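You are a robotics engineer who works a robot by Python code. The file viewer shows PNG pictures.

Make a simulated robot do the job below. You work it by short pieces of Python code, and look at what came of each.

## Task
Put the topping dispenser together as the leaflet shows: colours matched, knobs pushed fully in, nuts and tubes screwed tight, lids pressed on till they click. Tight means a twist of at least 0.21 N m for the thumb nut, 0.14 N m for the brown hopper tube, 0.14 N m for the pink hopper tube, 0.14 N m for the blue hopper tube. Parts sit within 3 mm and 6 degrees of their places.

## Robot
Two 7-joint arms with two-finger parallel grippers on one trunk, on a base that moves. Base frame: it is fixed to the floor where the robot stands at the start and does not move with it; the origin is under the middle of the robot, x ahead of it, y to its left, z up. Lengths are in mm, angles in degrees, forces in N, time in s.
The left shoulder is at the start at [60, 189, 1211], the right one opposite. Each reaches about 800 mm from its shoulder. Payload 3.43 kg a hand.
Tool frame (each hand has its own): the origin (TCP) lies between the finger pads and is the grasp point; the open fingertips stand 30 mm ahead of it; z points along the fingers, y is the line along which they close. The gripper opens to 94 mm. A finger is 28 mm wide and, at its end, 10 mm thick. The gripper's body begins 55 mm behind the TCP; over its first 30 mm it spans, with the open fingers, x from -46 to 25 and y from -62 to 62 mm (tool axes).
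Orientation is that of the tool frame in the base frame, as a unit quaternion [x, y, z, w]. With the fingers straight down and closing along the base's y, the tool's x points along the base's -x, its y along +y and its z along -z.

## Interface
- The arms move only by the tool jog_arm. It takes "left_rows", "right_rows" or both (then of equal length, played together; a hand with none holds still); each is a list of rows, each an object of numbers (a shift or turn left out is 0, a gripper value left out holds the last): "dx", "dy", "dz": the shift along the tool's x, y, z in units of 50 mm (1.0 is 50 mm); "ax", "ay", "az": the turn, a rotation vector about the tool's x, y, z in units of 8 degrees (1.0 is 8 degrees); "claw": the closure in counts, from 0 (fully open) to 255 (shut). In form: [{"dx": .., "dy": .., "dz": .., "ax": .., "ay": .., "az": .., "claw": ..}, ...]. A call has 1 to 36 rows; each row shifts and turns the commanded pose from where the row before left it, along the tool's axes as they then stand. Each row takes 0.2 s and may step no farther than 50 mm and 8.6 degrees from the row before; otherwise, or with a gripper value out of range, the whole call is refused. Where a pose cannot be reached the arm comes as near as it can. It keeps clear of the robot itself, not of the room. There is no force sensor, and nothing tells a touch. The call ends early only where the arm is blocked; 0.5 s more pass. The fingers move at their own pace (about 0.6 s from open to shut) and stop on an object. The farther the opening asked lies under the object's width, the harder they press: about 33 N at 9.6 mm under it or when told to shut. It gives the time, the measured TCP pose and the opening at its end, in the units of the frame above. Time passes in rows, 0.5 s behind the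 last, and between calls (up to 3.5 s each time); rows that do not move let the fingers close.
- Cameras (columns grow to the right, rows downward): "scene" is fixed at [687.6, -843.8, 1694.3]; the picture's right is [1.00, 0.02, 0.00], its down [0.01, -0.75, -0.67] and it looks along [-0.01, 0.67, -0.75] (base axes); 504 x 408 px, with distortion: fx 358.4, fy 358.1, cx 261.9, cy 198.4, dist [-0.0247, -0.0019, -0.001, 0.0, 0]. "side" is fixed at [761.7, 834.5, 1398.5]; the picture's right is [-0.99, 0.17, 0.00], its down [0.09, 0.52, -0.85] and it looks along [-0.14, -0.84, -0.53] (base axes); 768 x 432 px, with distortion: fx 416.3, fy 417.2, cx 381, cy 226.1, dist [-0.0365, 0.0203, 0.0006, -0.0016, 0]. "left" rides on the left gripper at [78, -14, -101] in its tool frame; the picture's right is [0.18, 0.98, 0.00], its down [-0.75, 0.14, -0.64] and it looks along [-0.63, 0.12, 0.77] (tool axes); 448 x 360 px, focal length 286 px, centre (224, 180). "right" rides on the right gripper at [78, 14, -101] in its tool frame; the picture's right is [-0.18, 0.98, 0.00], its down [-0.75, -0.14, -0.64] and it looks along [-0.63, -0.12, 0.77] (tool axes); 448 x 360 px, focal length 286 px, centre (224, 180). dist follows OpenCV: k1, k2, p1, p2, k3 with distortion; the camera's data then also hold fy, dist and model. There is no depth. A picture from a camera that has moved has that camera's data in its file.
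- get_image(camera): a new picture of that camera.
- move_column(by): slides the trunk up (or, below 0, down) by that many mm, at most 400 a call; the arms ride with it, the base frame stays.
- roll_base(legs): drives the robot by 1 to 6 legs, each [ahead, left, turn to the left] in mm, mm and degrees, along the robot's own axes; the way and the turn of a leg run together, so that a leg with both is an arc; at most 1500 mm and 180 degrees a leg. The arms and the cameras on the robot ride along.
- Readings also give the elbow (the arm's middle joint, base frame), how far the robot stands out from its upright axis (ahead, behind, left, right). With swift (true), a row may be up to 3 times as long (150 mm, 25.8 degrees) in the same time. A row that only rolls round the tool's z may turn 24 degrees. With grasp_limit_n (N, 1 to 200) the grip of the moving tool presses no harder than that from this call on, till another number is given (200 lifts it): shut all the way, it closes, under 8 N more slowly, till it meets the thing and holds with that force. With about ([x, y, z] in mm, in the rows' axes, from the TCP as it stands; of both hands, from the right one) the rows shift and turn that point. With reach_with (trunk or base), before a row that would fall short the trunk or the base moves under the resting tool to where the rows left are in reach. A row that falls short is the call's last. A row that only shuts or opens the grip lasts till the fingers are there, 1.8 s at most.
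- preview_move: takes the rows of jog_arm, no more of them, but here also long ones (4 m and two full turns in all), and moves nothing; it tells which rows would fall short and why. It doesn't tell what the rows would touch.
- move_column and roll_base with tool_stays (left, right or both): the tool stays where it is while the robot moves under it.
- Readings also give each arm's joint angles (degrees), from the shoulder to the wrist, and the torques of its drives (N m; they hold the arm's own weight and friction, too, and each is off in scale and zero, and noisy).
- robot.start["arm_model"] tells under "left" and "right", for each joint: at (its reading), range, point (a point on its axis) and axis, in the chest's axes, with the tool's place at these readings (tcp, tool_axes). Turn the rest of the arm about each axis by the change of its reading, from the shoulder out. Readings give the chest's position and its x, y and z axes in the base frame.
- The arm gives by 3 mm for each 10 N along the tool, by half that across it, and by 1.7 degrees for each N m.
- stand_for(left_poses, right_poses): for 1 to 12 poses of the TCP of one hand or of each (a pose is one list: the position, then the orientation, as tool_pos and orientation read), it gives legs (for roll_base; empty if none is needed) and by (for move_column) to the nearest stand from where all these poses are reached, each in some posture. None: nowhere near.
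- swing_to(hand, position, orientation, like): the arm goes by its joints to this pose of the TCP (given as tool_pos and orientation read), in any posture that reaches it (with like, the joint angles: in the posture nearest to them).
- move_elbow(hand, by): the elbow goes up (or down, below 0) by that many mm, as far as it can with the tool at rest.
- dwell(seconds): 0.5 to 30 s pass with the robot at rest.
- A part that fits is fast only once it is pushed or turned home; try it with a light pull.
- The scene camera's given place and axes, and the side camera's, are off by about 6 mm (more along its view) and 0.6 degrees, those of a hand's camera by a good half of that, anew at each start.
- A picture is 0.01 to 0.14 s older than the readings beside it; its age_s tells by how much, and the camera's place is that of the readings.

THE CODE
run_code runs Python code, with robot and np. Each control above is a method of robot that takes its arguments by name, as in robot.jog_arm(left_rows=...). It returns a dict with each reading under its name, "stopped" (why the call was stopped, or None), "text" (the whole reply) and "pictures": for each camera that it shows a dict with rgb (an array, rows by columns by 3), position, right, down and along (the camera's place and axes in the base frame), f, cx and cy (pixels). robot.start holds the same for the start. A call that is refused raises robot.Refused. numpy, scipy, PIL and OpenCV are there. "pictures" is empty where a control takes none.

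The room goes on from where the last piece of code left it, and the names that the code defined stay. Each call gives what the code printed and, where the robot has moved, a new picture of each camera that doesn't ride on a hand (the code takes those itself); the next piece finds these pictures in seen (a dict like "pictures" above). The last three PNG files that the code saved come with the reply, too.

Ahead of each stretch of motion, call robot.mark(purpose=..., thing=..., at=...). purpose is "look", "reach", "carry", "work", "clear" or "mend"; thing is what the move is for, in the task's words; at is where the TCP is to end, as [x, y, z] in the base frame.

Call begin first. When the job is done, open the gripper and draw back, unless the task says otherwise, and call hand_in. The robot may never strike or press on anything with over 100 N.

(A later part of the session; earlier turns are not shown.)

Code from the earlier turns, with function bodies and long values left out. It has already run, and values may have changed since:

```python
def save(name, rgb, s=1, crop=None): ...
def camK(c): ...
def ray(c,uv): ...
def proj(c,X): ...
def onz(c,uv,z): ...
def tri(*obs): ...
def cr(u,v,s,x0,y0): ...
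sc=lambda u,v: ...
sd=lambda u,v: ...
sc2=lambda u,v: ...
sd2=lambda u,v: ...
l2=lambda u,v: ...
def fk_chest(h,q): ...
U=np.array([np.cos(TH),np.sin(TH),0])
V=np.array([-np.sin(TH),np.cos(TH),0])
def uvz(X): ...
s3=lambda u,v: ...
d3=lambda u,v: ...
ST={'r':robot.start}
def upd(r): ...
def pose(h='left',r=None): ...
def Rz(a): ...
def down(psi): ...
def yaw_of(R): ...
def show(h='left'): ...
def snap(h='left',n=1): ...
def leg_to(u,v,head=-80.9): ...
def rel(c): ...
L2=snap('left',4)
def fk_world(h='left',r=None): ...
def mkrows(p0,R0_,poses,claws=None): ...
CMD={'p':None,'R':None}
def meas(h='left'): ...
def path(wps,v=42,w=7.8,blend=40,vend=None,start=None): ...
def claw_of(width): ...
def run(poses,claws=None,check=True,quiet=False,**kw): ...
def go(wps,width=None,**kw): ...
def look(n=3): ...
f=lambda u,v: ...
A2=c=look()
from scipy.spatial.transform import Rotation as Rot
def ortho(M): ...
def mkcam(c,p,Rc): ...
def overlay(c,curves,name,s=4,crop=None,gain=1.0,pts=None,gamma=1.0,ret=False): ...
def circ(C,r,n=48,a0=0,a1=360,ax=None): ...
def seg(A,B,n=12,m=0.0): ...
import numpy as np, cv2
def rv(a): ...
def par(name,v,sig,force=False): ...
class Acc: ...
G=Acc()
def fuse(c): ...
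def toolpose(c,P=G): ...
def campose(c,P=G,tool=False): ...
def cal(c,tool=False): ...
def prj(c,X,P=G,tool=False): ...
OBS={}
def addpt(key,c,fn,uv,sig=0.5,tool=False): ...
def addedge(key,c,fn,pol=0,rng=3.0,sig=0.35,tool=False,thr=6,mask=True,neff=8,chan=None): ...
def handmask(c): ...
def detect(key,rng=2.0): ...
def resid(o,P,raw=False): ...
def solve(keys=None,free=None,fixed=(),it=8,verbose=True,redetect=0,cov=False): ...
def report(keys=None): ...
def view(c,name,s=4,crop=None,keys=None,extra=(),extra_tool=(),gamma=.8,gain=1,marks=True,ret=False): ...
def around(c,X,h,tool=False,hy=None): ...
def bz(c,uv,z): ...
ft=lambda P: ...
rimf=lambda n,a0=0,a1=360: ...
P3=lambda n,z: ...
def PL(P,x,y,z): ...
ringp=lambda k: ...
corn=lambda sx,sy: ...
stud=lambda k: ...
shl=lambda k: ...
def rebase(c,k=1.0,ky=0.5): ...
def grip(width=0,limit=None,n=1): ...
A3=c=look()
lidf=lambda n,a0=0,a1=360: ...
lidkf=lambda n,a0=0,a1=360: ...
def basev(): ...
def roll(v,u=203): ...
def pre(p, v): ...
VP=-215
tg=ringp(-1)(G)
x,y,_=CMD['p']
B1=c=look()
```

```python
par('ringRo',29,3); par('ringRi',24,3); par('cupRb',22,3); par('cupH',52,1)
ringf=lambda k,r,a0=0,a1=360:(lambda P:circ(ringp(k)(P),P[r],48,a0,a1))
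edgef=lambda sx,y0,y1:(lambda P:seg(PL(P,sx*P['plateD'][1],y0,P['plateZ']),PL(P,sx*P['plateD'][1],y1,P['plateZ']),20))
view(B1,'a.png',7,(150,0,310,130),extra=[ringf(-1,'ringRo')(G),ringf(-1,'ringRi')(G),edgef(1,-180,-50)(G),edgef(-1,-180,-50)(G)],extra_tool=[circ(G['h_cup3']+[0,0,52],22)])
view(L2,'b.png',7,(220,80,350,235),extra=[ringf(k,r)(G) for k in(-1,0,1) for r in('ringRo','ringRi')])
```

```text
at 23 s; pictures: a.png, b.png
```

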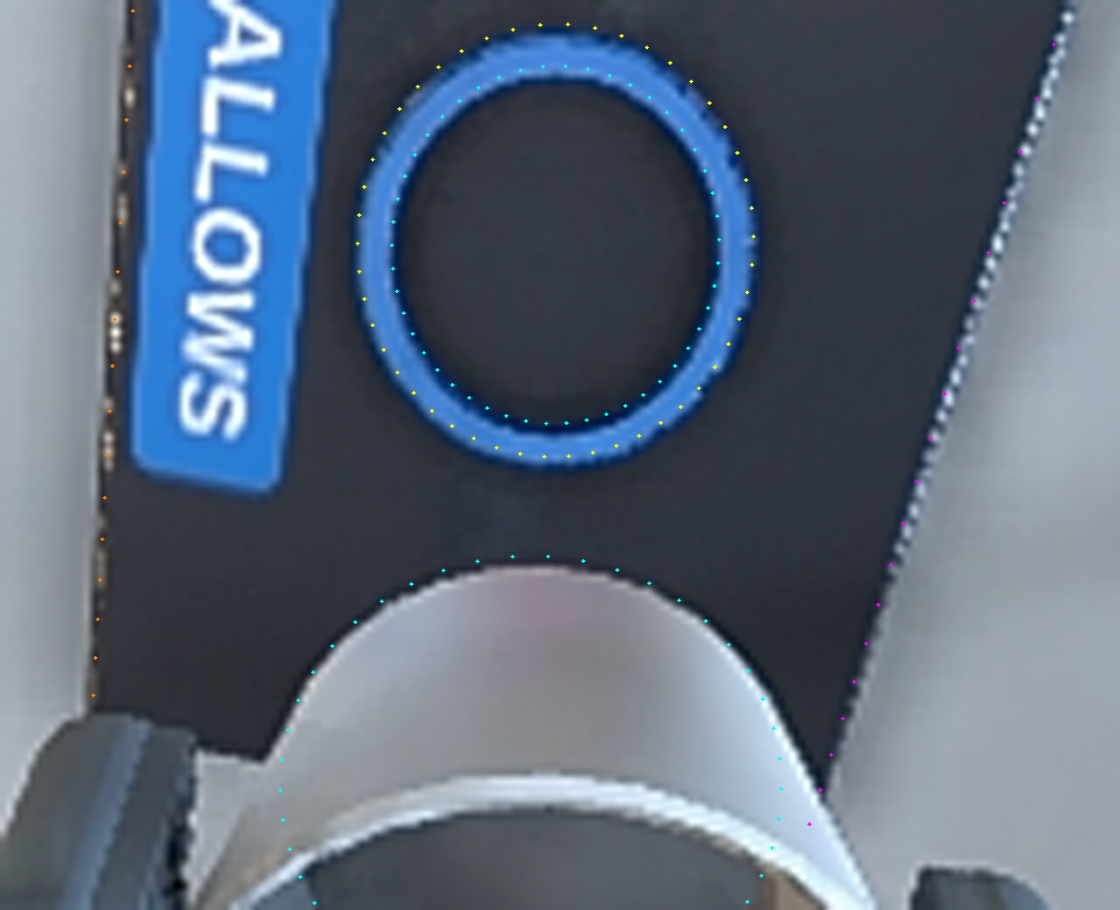

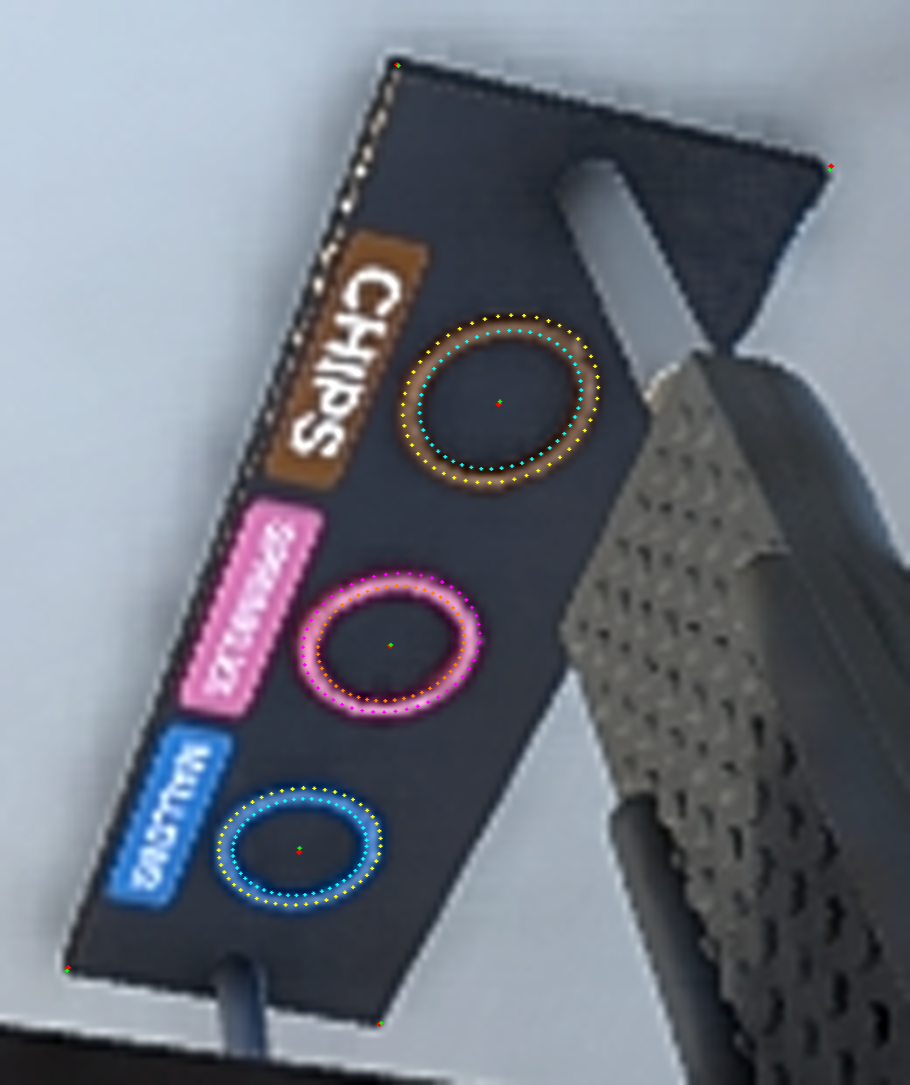

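```python
def addring(tag,c,k,rng=2,a0=0,a1=360):
    addedge('ring%s_%d_o'%(tag,k),c,ringf(k,'ringRo',a0,a1),pol=1,rng=rng,mask=True); addedge('ring%s_%d_i'%(tag,k),c,ringf(k,'ringRi',a0,a1),pol=-1,rng=rng)
addring('B1',B1,-1)
for k in(-1,0,1): addring('L2',L2,k,1.5)
solve(redetect=1,verbose=['he','plate','ring','pitch','v9','h_'])
rebase(B1)
def tcp_for(obj_world,held,yaw):  # TCP so that the held point (tool frame) lies at obj_world
    return np.array(obj_world,float)-down(yaw)@np.array(held,float)
foot=G['h_cup3']+[0,0,52]
tg=ringp(-1)(G); t=tcp_for([tg[0],tg[1],G['plateZ']+22],foot,-83); print(t)
go([(t,-83)])
B2=c=look()
view(c,'a.png',5,(120,20,340,220),extra=[ringf(-1,'ringRo')(G),ringf(-1,'ringRi')(G)],extra_tool=[circ(foot,21.5)])
```

```text
h_cup3 [-1.19, 0.05, 6.25] +- [0.59, 0.17, 0.94]
he [0.78, -2.17, -1.63, 0.09, 0.11, -0.36] +- [0.57, 0.28, 0.88, 0.09, 0.11, 0.08]
pitch [95.14] +- [0.25]
plate [726.21, -437.21, 6.87] +- [0.6, 0.78, 0.09]
plateD [184.41, 63.95] +- [0.59, 0.42]
plateZ [828.16] +- [1.46]
ringRi [24.12] +- [0.13]
ringRo [28.79] +- [0.14]
ringZ [835.18] +- [1.39]
v9 [-0.07, 0.03, -0.05, 0.0, 0.01, 0.0] +- [0.46, 0.47, 0.49, 0.07, 0.07, 0.07]
rebase [-0.31  1.03  2.02] [-0.18  0.12 -0.15]
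[ 737.4  -530.49  908.41]
t 24.4 cmd [ 737.4  -530.49  908.41] -83.00 | read-cmd [-0.1  -2.91 -1.31] fk-cmd [-1.47 -2.49 -1.64] rot [-0.09  0.08 -0.19] [-0.16  0.08 -0.24] w 53.2
    q [34.2, 66.3, 12.3, 80.2, 0.4, 21.1, -37.0] tau [0.05, -17.4, -8.8, -2.31, 0.08, -0.11, -0.05] chest [240.1, -186.2, 1290.3]
view 10 cam in cmd frame [  75.34  -13.82 -100.19]
at 24 s; pictures: scene, side, a.png
```

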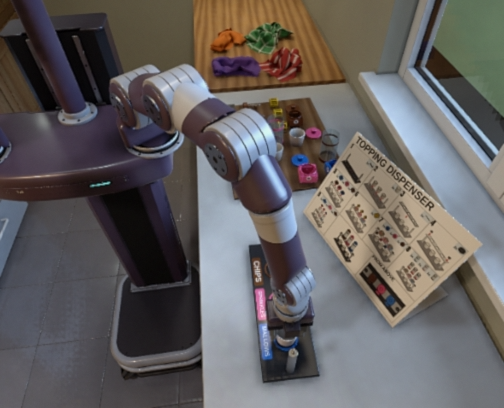

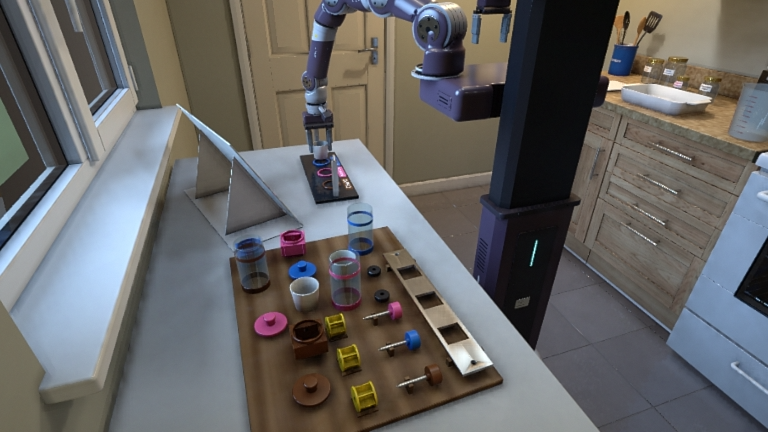

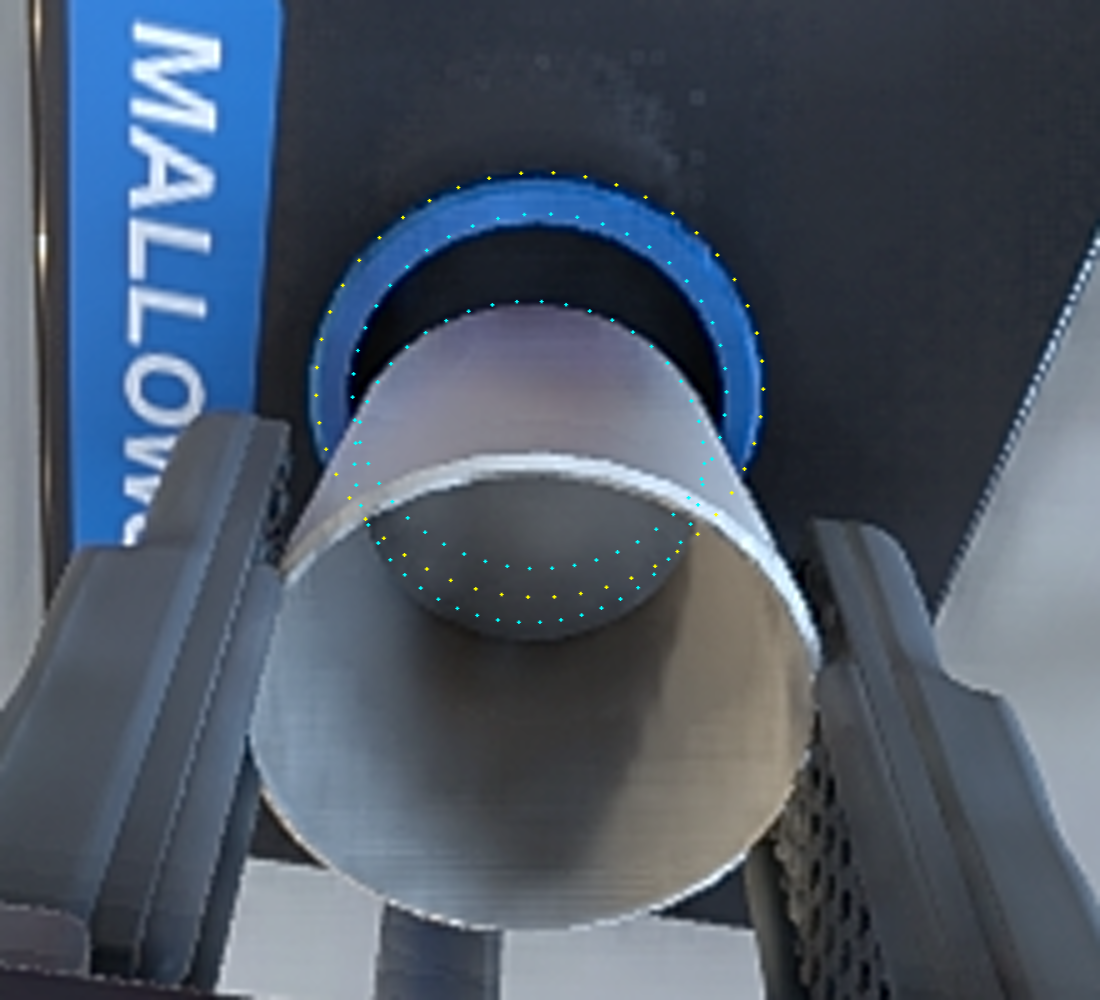

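```python
addring('B2',B2,-1,2.5,20,175)
solve(redetect=1,verbose=['he','plate','ring','v10','h_'])
rebase(B2)
foot=G['h_cup3']+[0,0,52]
tg=ringp(-1)(G); t=tcp_for([tg[0],tg[1],G['plateZ']-0.5],foot,CMD['yaw']); print(t,t-CMD['p'])
go([(t+[0,0,12],CMD['yaw']),(t,CMD['yaw'])],v=15,blend=4)
B3=c=look()
view(c,'a.png',5,(120,20,340,220),extra=[ringf(-1,'ringRo')(G),ringf(-1,'ringRi')(G)],extra_tool=[circ(foot,21.5),circ(G['h_cup3'],G['cupR'])])
```

```text
h_cup3 [-1.09, 0.06, 6.2] +- [0.58, 0.17, 0.93]
he [0.98, -2.12, -1.45, 0.1, 0.02, -0.35] +- [0.55, 0.26, 0.87, 0.08, 0.09, 0.07]
plate [726.0, -437.54, 6.87] +- [0.45, 0.66, 0.09]
plateD [184.34, 63.91] +- [0.58, 0.42]
plateZ [829.09] +- [1.38]
ringRi [24.01] +- [0.11]
ringRo [28.87] +- [0.13]
ringZ [836.28] +- [1.28]
v10 [0.12, 0.26, -0.29, 0.0, -0.0, -0.0] +- [0.38, 0.4, 0.47, 0.07, 0.07, 0.07]
rebase [-0.25 -2.58 -1.54] [-0.11  0.04 -0.23]
[ 737.19 -530.94  886.79] [  0.04   2.13 -20.09]
t 25.5 cmd [ 737.19 -530.94  886.79] -83.11 | read-cmd [-0.09  0.64  0.91] fk-cmd [-1.33  0.07  0.98] rot [-0.17  0.15 -0.08] [-0.12  0.15 -0.03] w 53.2
    q [34.4, 69.4, 12.5, 77.8, 0.5, 20.3, -37.2] tau [0.58, -15.61, -8.04, -2.28, 0.02, -0.09, -0.04] chest [239.8, -185.9, 1290.4]
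view 11 cam in cmd frame [  78.66  -13.86 -102.61]
at 26 s; pictures: scene, side, a.png
```

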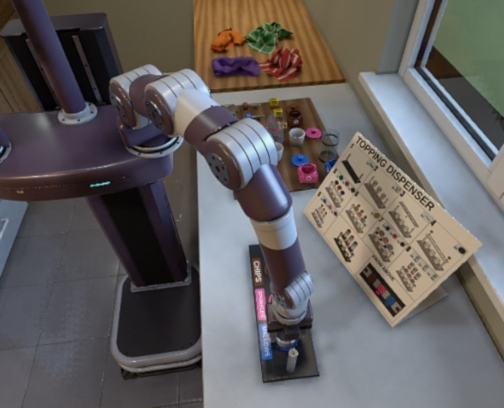

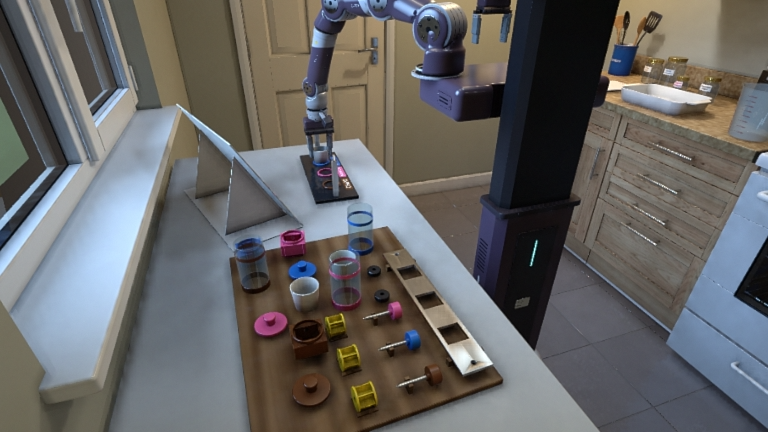

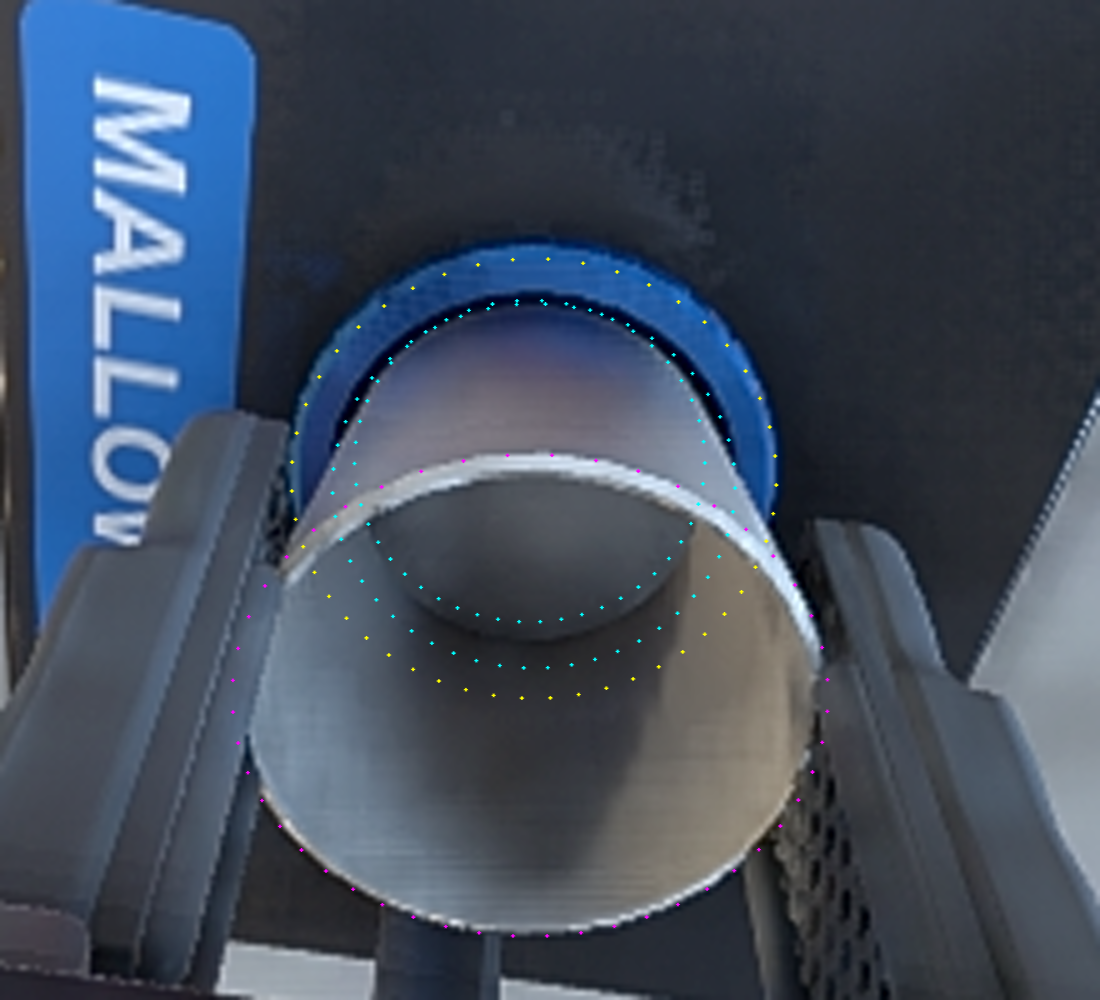

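```python
robot.mark(purpose='clear',thing='cup',at=[730,-480,1020])
grip(76)
x,y,_=CMD['p']
go([((x,y,960),-83),((728,-470,1020),-70)],blend=40)
B4=c=look()
view(c,'a.png',3,None,extra=[ringf(-1,'ringRo')(G),ringf(0,'ringRo')(G),circ([*ringp(-1)(G)[:2],G['plateZ']+52],G['cupR']),stud(-1)(G),circ(shl(-1)(G),7)])
```

```text
t 26.2 cmd [ 737.19 -530.94  886.79] -83.11 | read-cmd [-0.39  0.14  1.21] fk-cmd [-1.45  0.14 -0.34] rot [-0.01  0.16 -0.08] [-0.14  0.19 -0.14] w 75.9
    q [34.4, 69.5, 12.6, 77.7, 0.6, 20.2, -37.4] tau [-0.01, -17.83, -8.76, -2.18, 0.03, -0.1, -0.03] chest [240.1, -186.1, 1290.3]
t 27.9 cmd [ 728. -470. 1020.] -70.00 | read-cmd [-0.8  1.3 -0.2] fk-cmd [1.06 3.12 0.73] rot [-0.31  0.36  0.04] [-0.37  0.33  0.1 ] w 75.9
    q [40.0, 41.8, 15.7, 101.5, 1.3, 21.0, -30.3] tau [-0.28, -15.19, -8.91, -2.41, -0.02, 0.02, 0.0] chest [241.5, -184.2, 1291.2]
view 12 cam in cmd frame [  78.94  -13.09 -101.2 ]
at 28 s; pictures: scene, side, a.png
```

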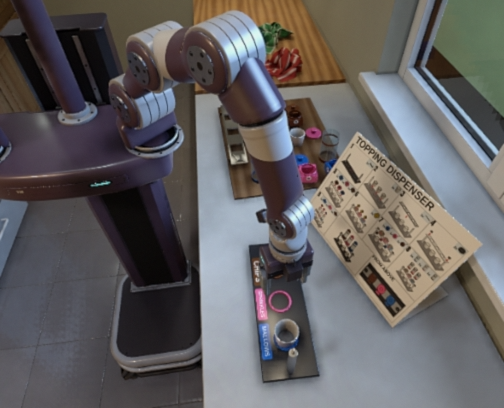

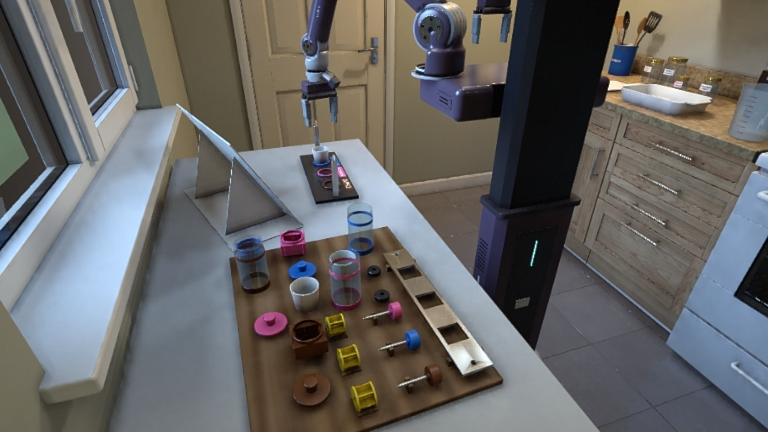

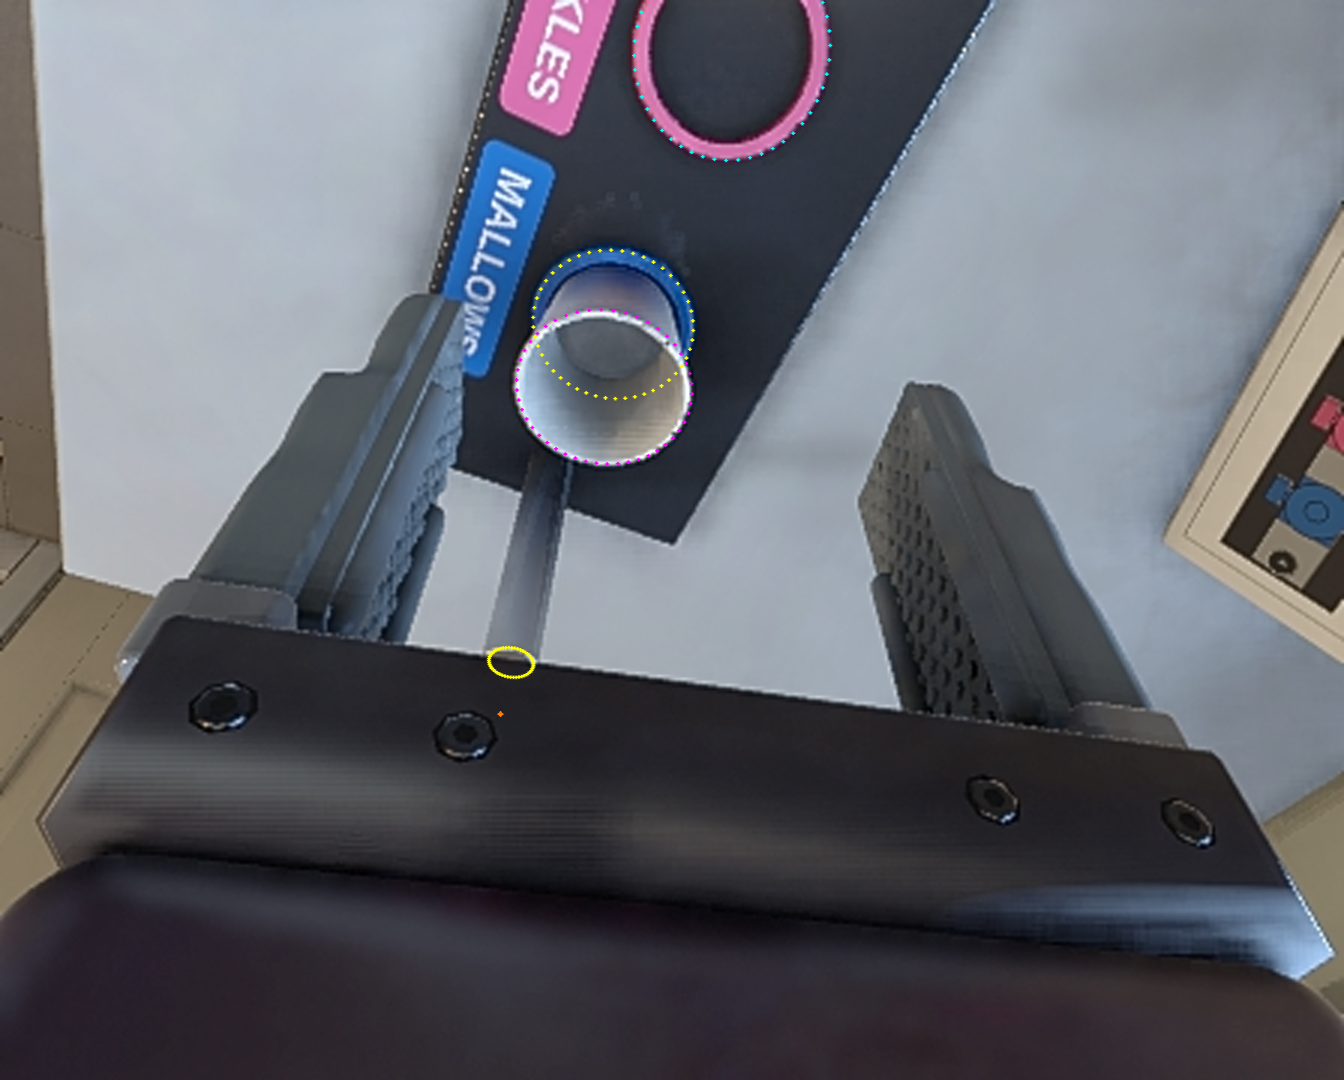

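```python
addring('B4',B4,0,2)
par('cupB',ringp(-1)(G)[:2],3)
addedge('cupB_B4',B4,lambda P:circ([*P['cupB'],P['plateZ']+P['cupZ']-P['trayZ']],P['cupR']),pol=1,rng=2)
addpt('pl_B4c',B4,corn(1,-1),cr(677,544,3,0,0),.5)
OBS['con_cup3']=dict(kind='con',fn=lambda P:(lambda p,R:(p+R@P['h_cup3'])[2]-P['cupZ'])(*toolpose(A3,P)),sig=.2)
OBS['con_cup3B']=dict(kind='con',fn=lambda P:(lambda p,R:(p+R@P['h_cup3'])[2]-(P['plateZ']+P['cupZ']-P['trayZ']))(*toolpose(B3,P)),sig=.4)
solve(redetect=1,verbose=['he','plate','ring','cup','trayZ'])
print(G['cupB']-ringp(-1)(G)[:2])
rebase(B4); CMD['R']=rv([-0.1,0.18,0])@CMD['R']
x,y=G['cup2']
robot.mark(purpose='reach',thing='cup',at=[float(x),float(y),886])
roll(-125)
go([((700,-150,1020),-55),((x-18,y+10,985),-35)],blend=80)
A4=c=look()
view(c,'a.png',2.5,None,extra=[rimf('cup2')(G),rimf('cup1')(G)])
```

```text
cup1 [720.29, 113.65] +- [0.64, 0.48]
cup2 [801.9, 195.21] +- [0.65, 0.47]
cup3 [877.96, 330.87] +- [0.76, 0.52]
cupB [737.19, -532.49] +- [0.46, 0.7]
cupR [28.1] +- [0.09]
cupZ [879.53] +- [0.96]
he [0.97, -2.08, -1.36, 0.09, 0.01, -0.33] +- [0.54, 0.26, 0.86, 0.08, 0.09, 0.07]
plate [725.85, -437.51, 6.92] +- [0.42, 0.59, 0.09]
plateD [184.17, 64.24] +- [0.52, 0.39]
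plateZ [829.44] +- [1.16]
ringRi [24.03] +- [0.1]
ringRo [28.81] +- [0.11]
ringZ [836.52] +- [1.2]
trayZ [827.37] +- [1.25]
[-0.13 -0.54]
rebase [0.02 1.38 0.1 ] [-0.31  0.3  -0.03]
t 29.6 rolled [-92.8, -5.5, -0.1] base uv [ 201.46 -130.1 ] -81.0 cmd [ 707.56 -379.17 1020.1 ] -70.21 zread 1020.5 1021.086200814522 w 75.9
t 34.0 cmd [783.9  205.21 985.  ] -35.00 | read-cmd [ 0.5   1.99 -0.9 ] fk-cmd [-0.15  2.94 -2.36] rot [-0.22  0.43 -0.02] [-0.22  0.35  0.01] w 75.9
    q [122.8, 62.3, 9.2, 71.0, -0.2, 37.8, -76.7] tau [-0.22, -18.41, -10.04, -3.46, 0.0, -0.07, -0.01] chest [221.6, -92.4, 1290.5]
view 13 cam in cmd frame [ 79.22 -10.81 -98.9 ]
at 34 s; pictures: scene, side, a.png
```

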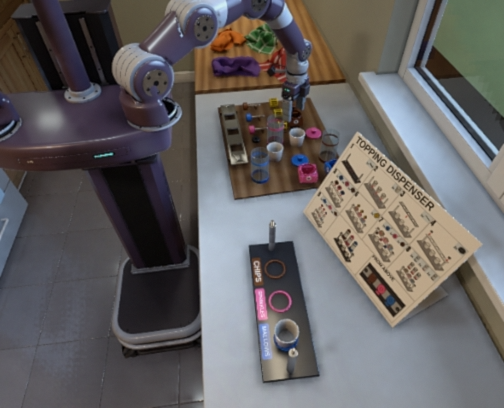

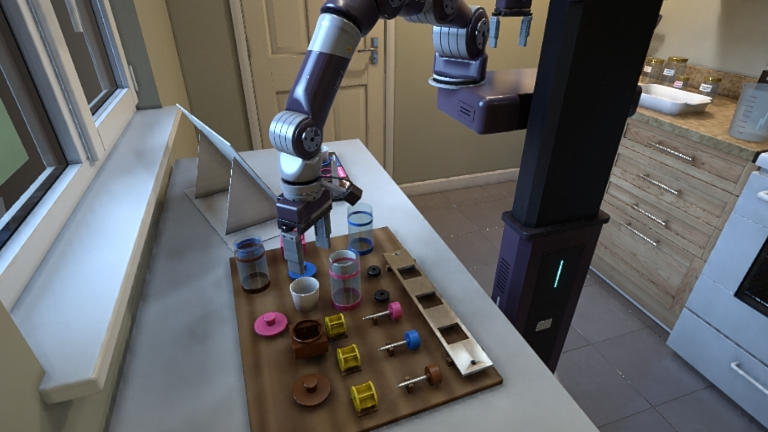

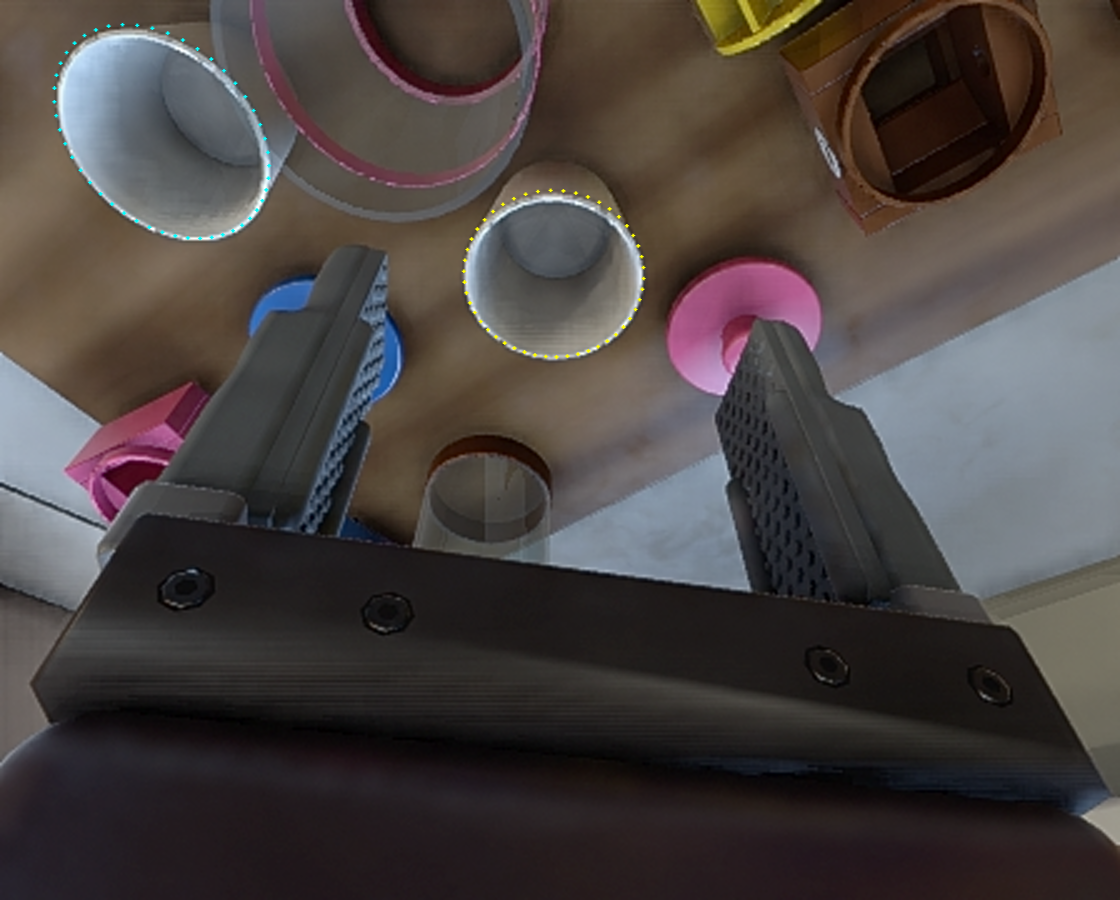

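```python
def rebase(c,k=1.0,kr=0.7,quiet=False):
    p,R=toolpose(c); d=p-c['cp']; CMD['p']=CMD['p']+k*d
    dr=Rot.from_matrix(R@c['cR'].T).as_rotvec(degrees=True)
    CMD['R']=rv(kr*dr)@CMD['R']; CMD['yaw']+=kr*dr[2]; c['cp']=CMD['p'].copy(); c['cR']=R if kr==1 else CMD['R'].copy()
    if not quiet: print('rebase',d,dr)
addedge('cup2A4',A4,rimf('cup2'),pol=1,rng=2.5); addedge('cup1A4',A4,rimf('cup1'),pol=1,rng=2.5)
solve(redetect=1,verbose=['he','cup','v13'])
rebase(A4)
x,y=G['cup2']
go([((x,y,935),-35),((x,y,886.5),-35)],blend=20,v=35)
grip(0,15)
A5=c=look()
par('h_cup2',[0,0,7],[3,.25,3])
addedge('hcup2',A5,lambda P:circ(P['h_cup2'],P['cupR'],60),pol=-1,rng=4,tool=True)
solve(['hcup2'],free=['h_cup2'],redetect=2)
view(c,'a.png',2.5)
```

```text
cup1 [720.51, 113.44] +- [0.56, 0.43]
cup2 [802.2, 194.9] +- [0.58, 0.38]
cup3 [878.15, 330.64] +- [0.71, 0.47]
cupB [737.08, -532.38] +- [0.45, 0.68]
cupR [28.05] +- [0.07]
cupZ [879.56] +- [0.92]
he [1.06, -2.0, -1.47, 0.13, 0.01, -0.32] +- [0.53, 0.25, 0.83, 0.07, 0.09, 0.07]
v13 [-0.54, 0.24, 0.11, -0.0, 0.03, 0.0] +- [0.33, 0.35, 0.38, 0.07, 0.07, 0.07]
rebase [-0.36  2.71 -1.82] [-0.23  0.41 -0.02]
t 35.6 cmd [802.2 194.9 886.5] -35.00 | read-cmd [-0.  -2.7  0.2] fk-cmd [ 0.99 -1.7  -0.65] rot [-0.25 -0.04 -0.02] [-0.34 -0.02 -0.01] w 75.9
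    q [120.2, 78.8, 8.6, 57.8, 0.4, 34.9, -74.6] tau [0.1, -19.39, -9.69, -3.23, 0.08, -0.1, -0.06] chest [221.8, -92.5, 1290.5]
t 37.4 cmd [802.2 194.9 886.5] -35.00 | read-cmd [ 0.2 -1.3  1.5] fk-cmd [-0.68 -1.86 -0.49] rot [-0.18 -0.18 -0.02] [-0.28 -0.1  -0.01] w 53.7
    q [120.3, 78.4, 8.9, 58.3, 0.4, 34.4, -74.7] tau [0.33, -18.17, -9.74, -3.39, 0.1, -0.08, -0.08] chest [221.6, -92.6, 1290.5]
view 14 cam in cmd frame [  76.23  -13.71 -101.8 ]
h_cup2 [1.25, 0.13, 7.72] +- [0.19, 0.12, 0.29]
at 37 s; pictures: scene, side, a.png
```

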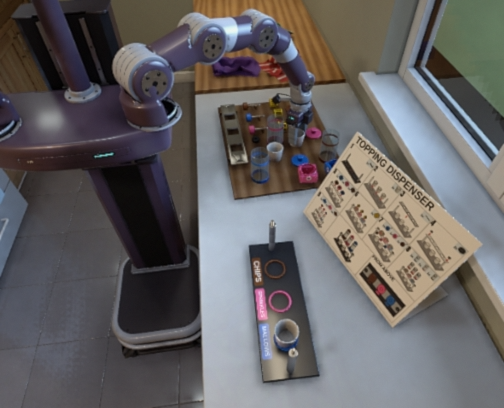

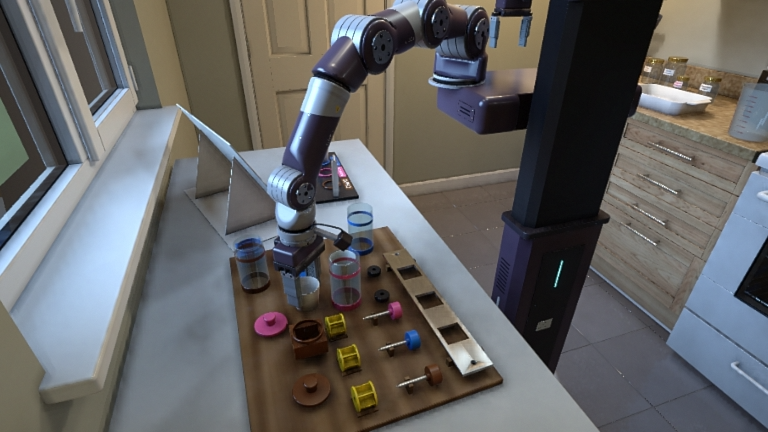

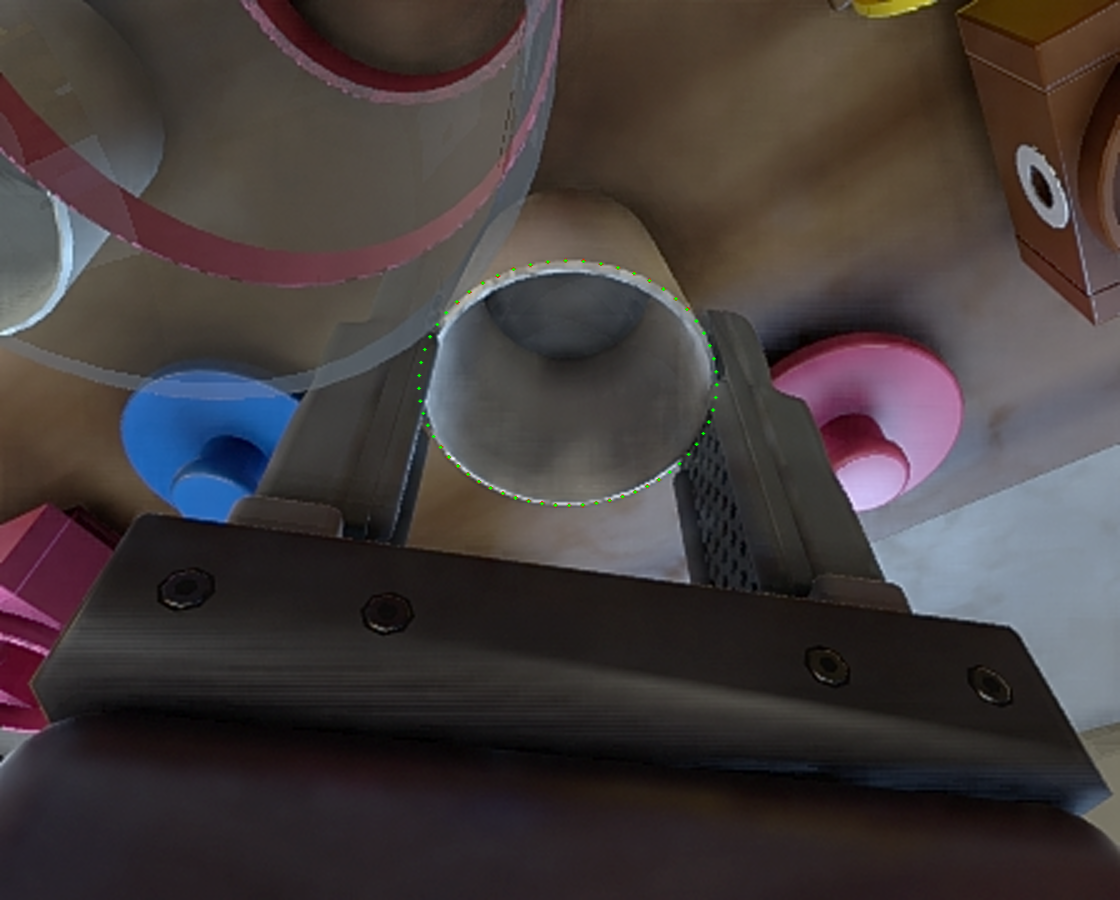

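```python
OBS['con_cup2']=dict(kind='con',fn=lambda P:(lambda p,R:(p+R@P['h_cup2'])[2]-P['cupZ'])(*toolpose(A5,P)),sig=.2)
rebase(A5,.5,.4)
foot=G['h_cup2']+[0,0,52]
tg=ringp(0)(G); t=tcp_for([tg[0],tg[1],G['plateZ']+21],foot,-83)
robot.mark(purpose='carry',thing='cup',at=[float(t[0]),float(t[1]),889])
x,y,_=CMD['p']
go([((x,y,1005),-35),((745,-100,1045),-55),((t[0],t[1],1045),-83),(t,-83)],blend=50,vend=6)
B5=c=look()
addring('B5',B5,0,2.5,20,175)
solve(redetect=1,verbose=['he','plate','ring','v15','h_'])
p,R=toolpose(c); print('foot-ring',p+R@foot-ringp(0)(G), p-c['cp'])
view(c,'a.png',4,(100,0,360,240),extra_tool=[circ(foot,21.5),circ(G['h_cup2'],G['cupR'])])
```

```text
rebase [ 0.65 -1.42  0.83] [-0.18 -0.17 -0.05]
t 43.4 cmd [ 725.78 -438.77  910.23] -83.00 | read-cmd [ 0.52 -2.53 -0.53] fk-cmd [ 1.94 -1.8   2.5 ] rot [ 0.16  0.01 -0.03] [-0.05 -0.18 -0.01] w 53.7
    q [35.3, 64.4, 16.2, 76.3, -0.3, 22.9, -37.1] tau [0.12, -17.42, -9.16, -2.6, 0.06, 0.03, -0.05] chest [221.8, -95.0, 1292.7]
view 15 cam in cmd frame [  76.48  -13.46 -101.07]
h_cup2 [1.27, 0.11, 7.67] +- [0.5, 0.16, 0.82]
h_cup3 [-0.98, 0.02, 6.1] +- [0.5, 0.16, 0.82]
he [1.07, -2.07, -1.51, 0.12, 0.01, -0.33] +- [0.5, 0.23, 0.78, 0.07, 0.08, 0.07]
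plate [725.78, -437.38, 6.92] +- [0.35, 0.54, 0.09]
plateD [184.12, 64.24] +- [0.52, 0.39]
plateZ [829.66] +- [1.09]
ringRi [24.02] +- [0.09]
ringRo [28.85] +- [0.11]
ringZ [836.72] +- [1.1]
v15 [-0.11, -0.18, -0.12, -0.01, 0.0, 0.0] +- [0.28, 0.31, 0.46, 0.07, 0.07, 0.07]
foot-ring [ 0.84 -2.18 13.85] [ 0.76 -2.11  0.06]
at 43 s; pictures: scene, side, a.png
```

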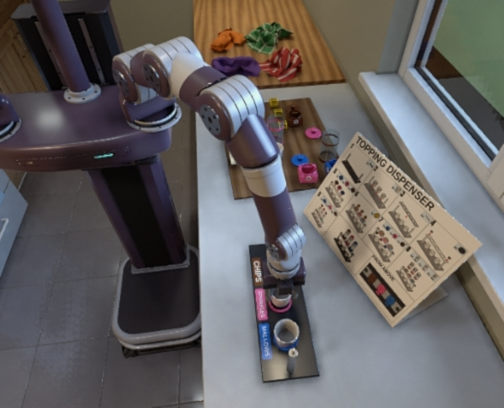

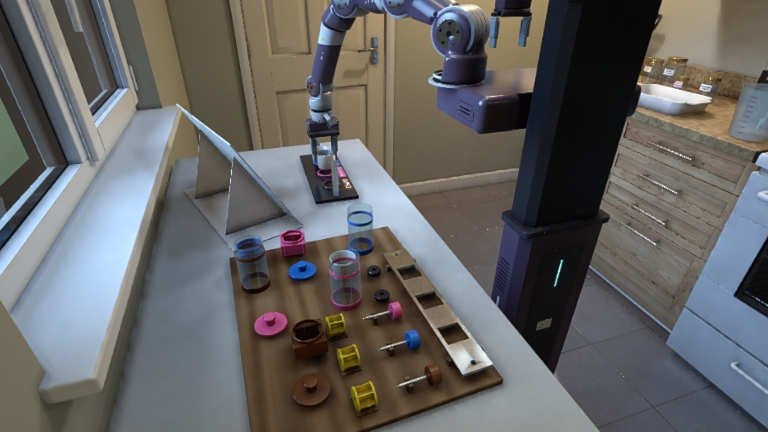

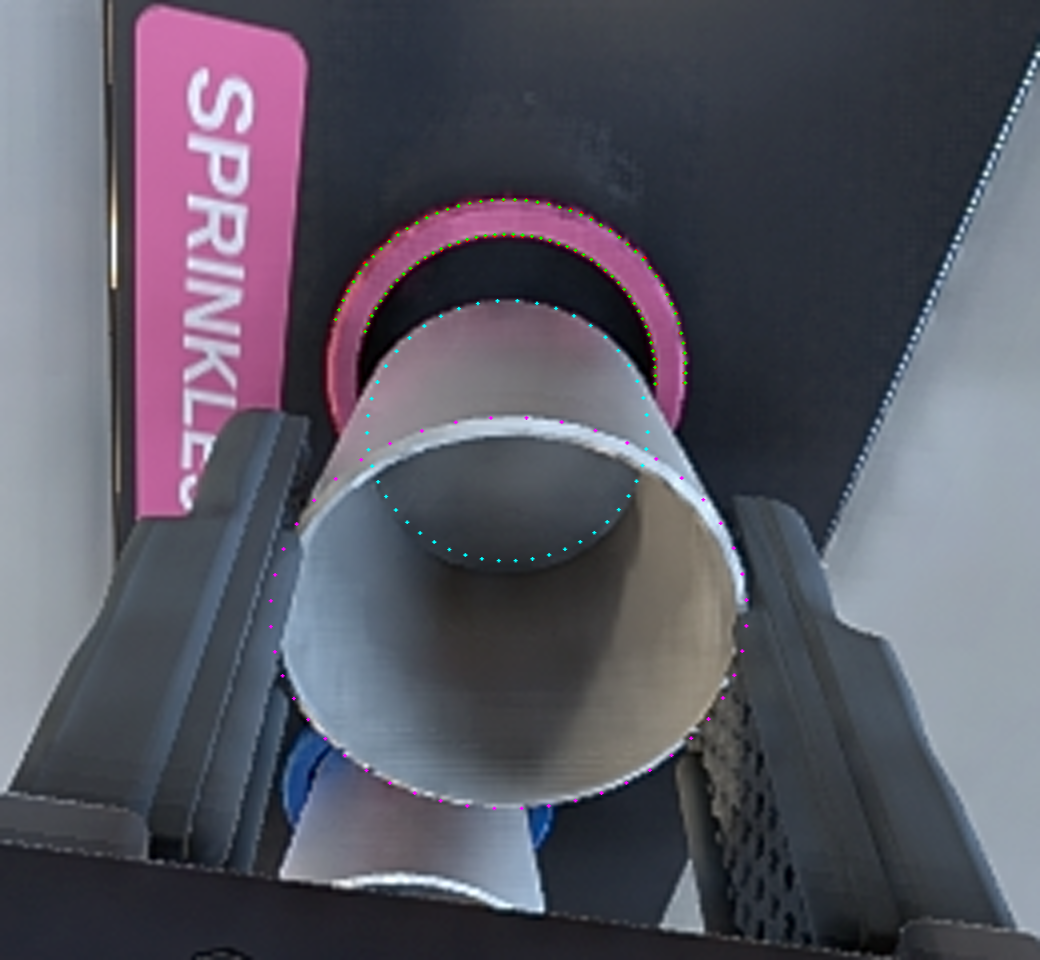

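```python
rebase(B5,1,.5)
tg=ringp(0)(G); t=tcp_for([tg[0],tg[1],G['plateZ']-0.3],foot,-83)
go([(t+[0,0,12],-83),(t,-83)],v=15,blend=4)
B6=c=look()
view(c,'a.png',4,(100,0,360,240),extra=[ringf(0,'ringRo')(G),ringf(0,'ringRi')(G)],extra_tool=[circ(G['h_cup2'],G['cupR'])])
```

```text
rebase [ 0.76 -2.11  0.06] [ 0.05 -0.1  -0.02]
t 44.5 cmd [ 725.8  -438.64  889.07] -83.00 | read-cmd [-0.7   0.94  0.03] fk-cmd [-0.18  1.42  1.93] rot [ 0.16  0.01 -0.03] [ 0.01 -0.11 -0.01] w 53.7
    q [35.4, 67.6, 16.6, 74.2, -0.3, 21.5, -37.2] tau [-0.11, -16.83, -9.31, -2.79, 0.09, 0.02, -0.05] chest [221.8, -94.9, 1292.7]
view 16 cam in cmd frame [  78.92  -14.69 -102.13]
at 45 s; pictures: scene, side, a.png
```

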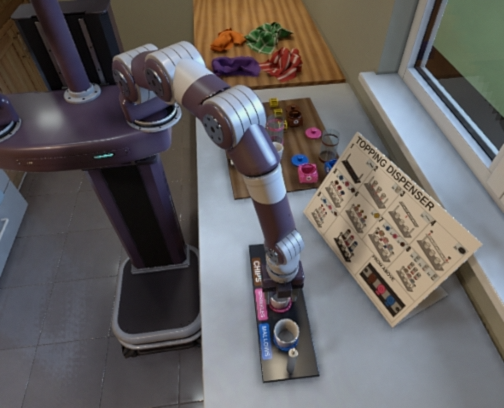

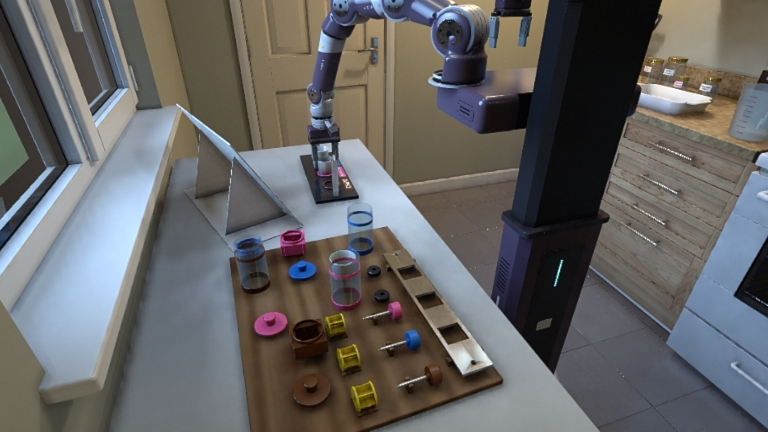

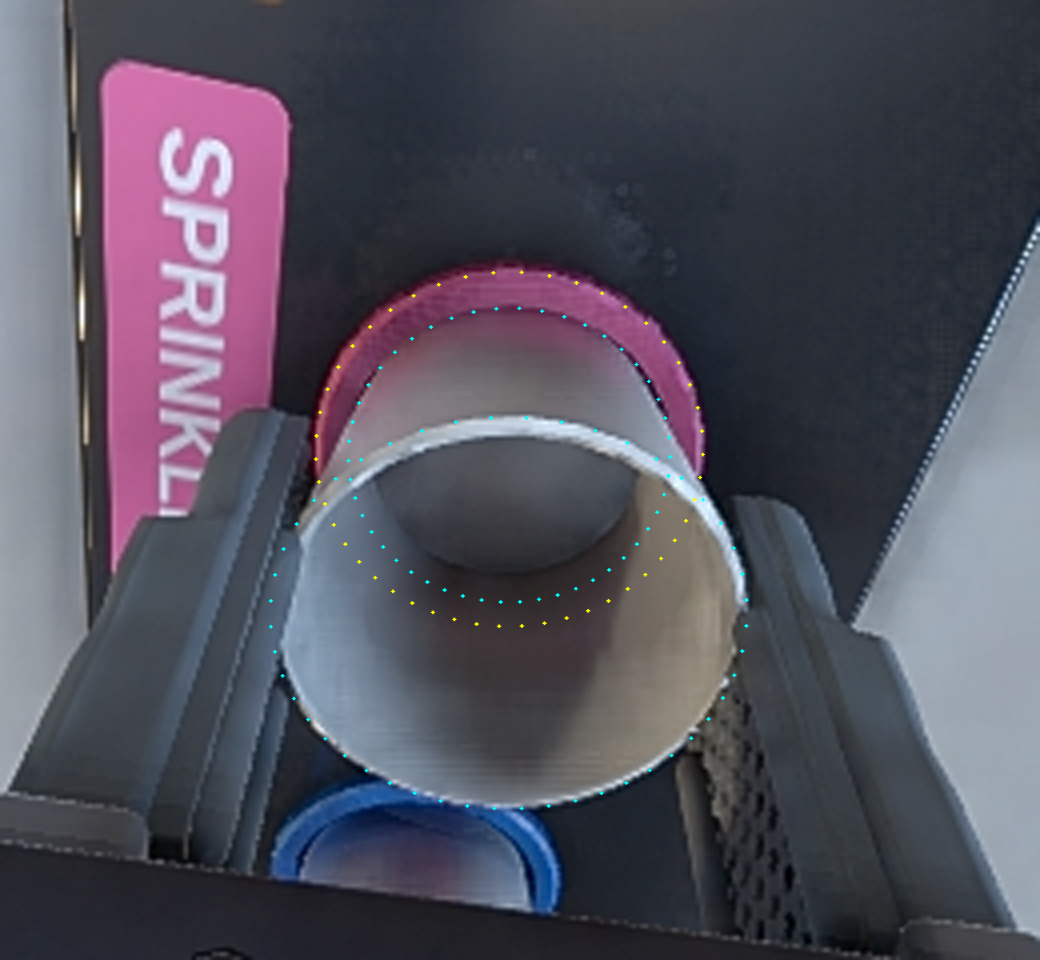

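```python
robot.mark(purpose='clear',thing='cup',at=[726,-438,1000])
grip(76)
x1,y1=G['cup1']
robot.mark(purpose='reach',thing='cup',at=[float(x1),float(y1),886])
x,y,_=CMD['p']
go([((x,y,960),-83),((715,-330,1025),-40),((x1+2,y1-25,990),97)],blend=50,vend=8)
A6=c=look()
addedge('cup1A6',A6,rimf('cup1'),pol=1,rng=4)
solve(redetect=2,verbose=['he','cup','v17'])
view(c,'a.png',2.5)
```

```text
t 45.1 cmd [ 725.8  -438.64  889.07] -83.00 | read-cmd [-0.6   1.04 -0.47] fk-cmd [0.79 1.59 1.72] rot [ 0.08  0.09 -0.03] [ 0.01 -0.1   0.09] w 75.6
    q [35.5, 67.7, 16.5, 74.1, -0.3, 21.6, -37.2] tau [-0.04, -17.62, -8.94, -2.39, 0.05, -0.05, -0.03] chest [221.9, -94.9, 1292.6]
t 52.0 cmd [722.48  88.46 990.  ] 97.00 | read-cmd [-0.68  1.04 -0.8 ] fk-cmd [ 0.07  1.82 -0.21] rot [-0.09  0.08  0.13] [-0.09  0.03  0.16] w 75.6
    q [115.6, 43.3, 20.6, 100.8, 0.0, 15.3, 62.5] tau [-0.24, -14.93, -8.19, -1.85, 0.04, -0.13, -0.02] chest [221.7, -92.3, 1292.5]
view 17 cam in cmd frame [  76.2   -15.34 -100.7 ]
cup1 [720.08, 114.18] +- [0.35, 0.33]
cup2 [801.63, 195.43] +- [0.37, 0.32]
cup3 [877.43, 330.96] +- [0.51, 0.44]
cupB [736.98, -531.64] +- [0.39, 0.56]
cupR [27.99] +- [0.07]
cupZ [880.58] +- [0.68]
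he [1.47, -2.14, -2.11, 0.09, 0.03, -0.33] +- [0.42, 0.23, 0.65, 0.07, 0.08, 0.07]
v17 [-0.15, -0.72, -0.19, -0.03, 0.01, 0.0] +- [0.39, 0.41, 0.43, 0.07, 0.07, 0.07]
at 52 s; pictures: scene, side, a.png
```

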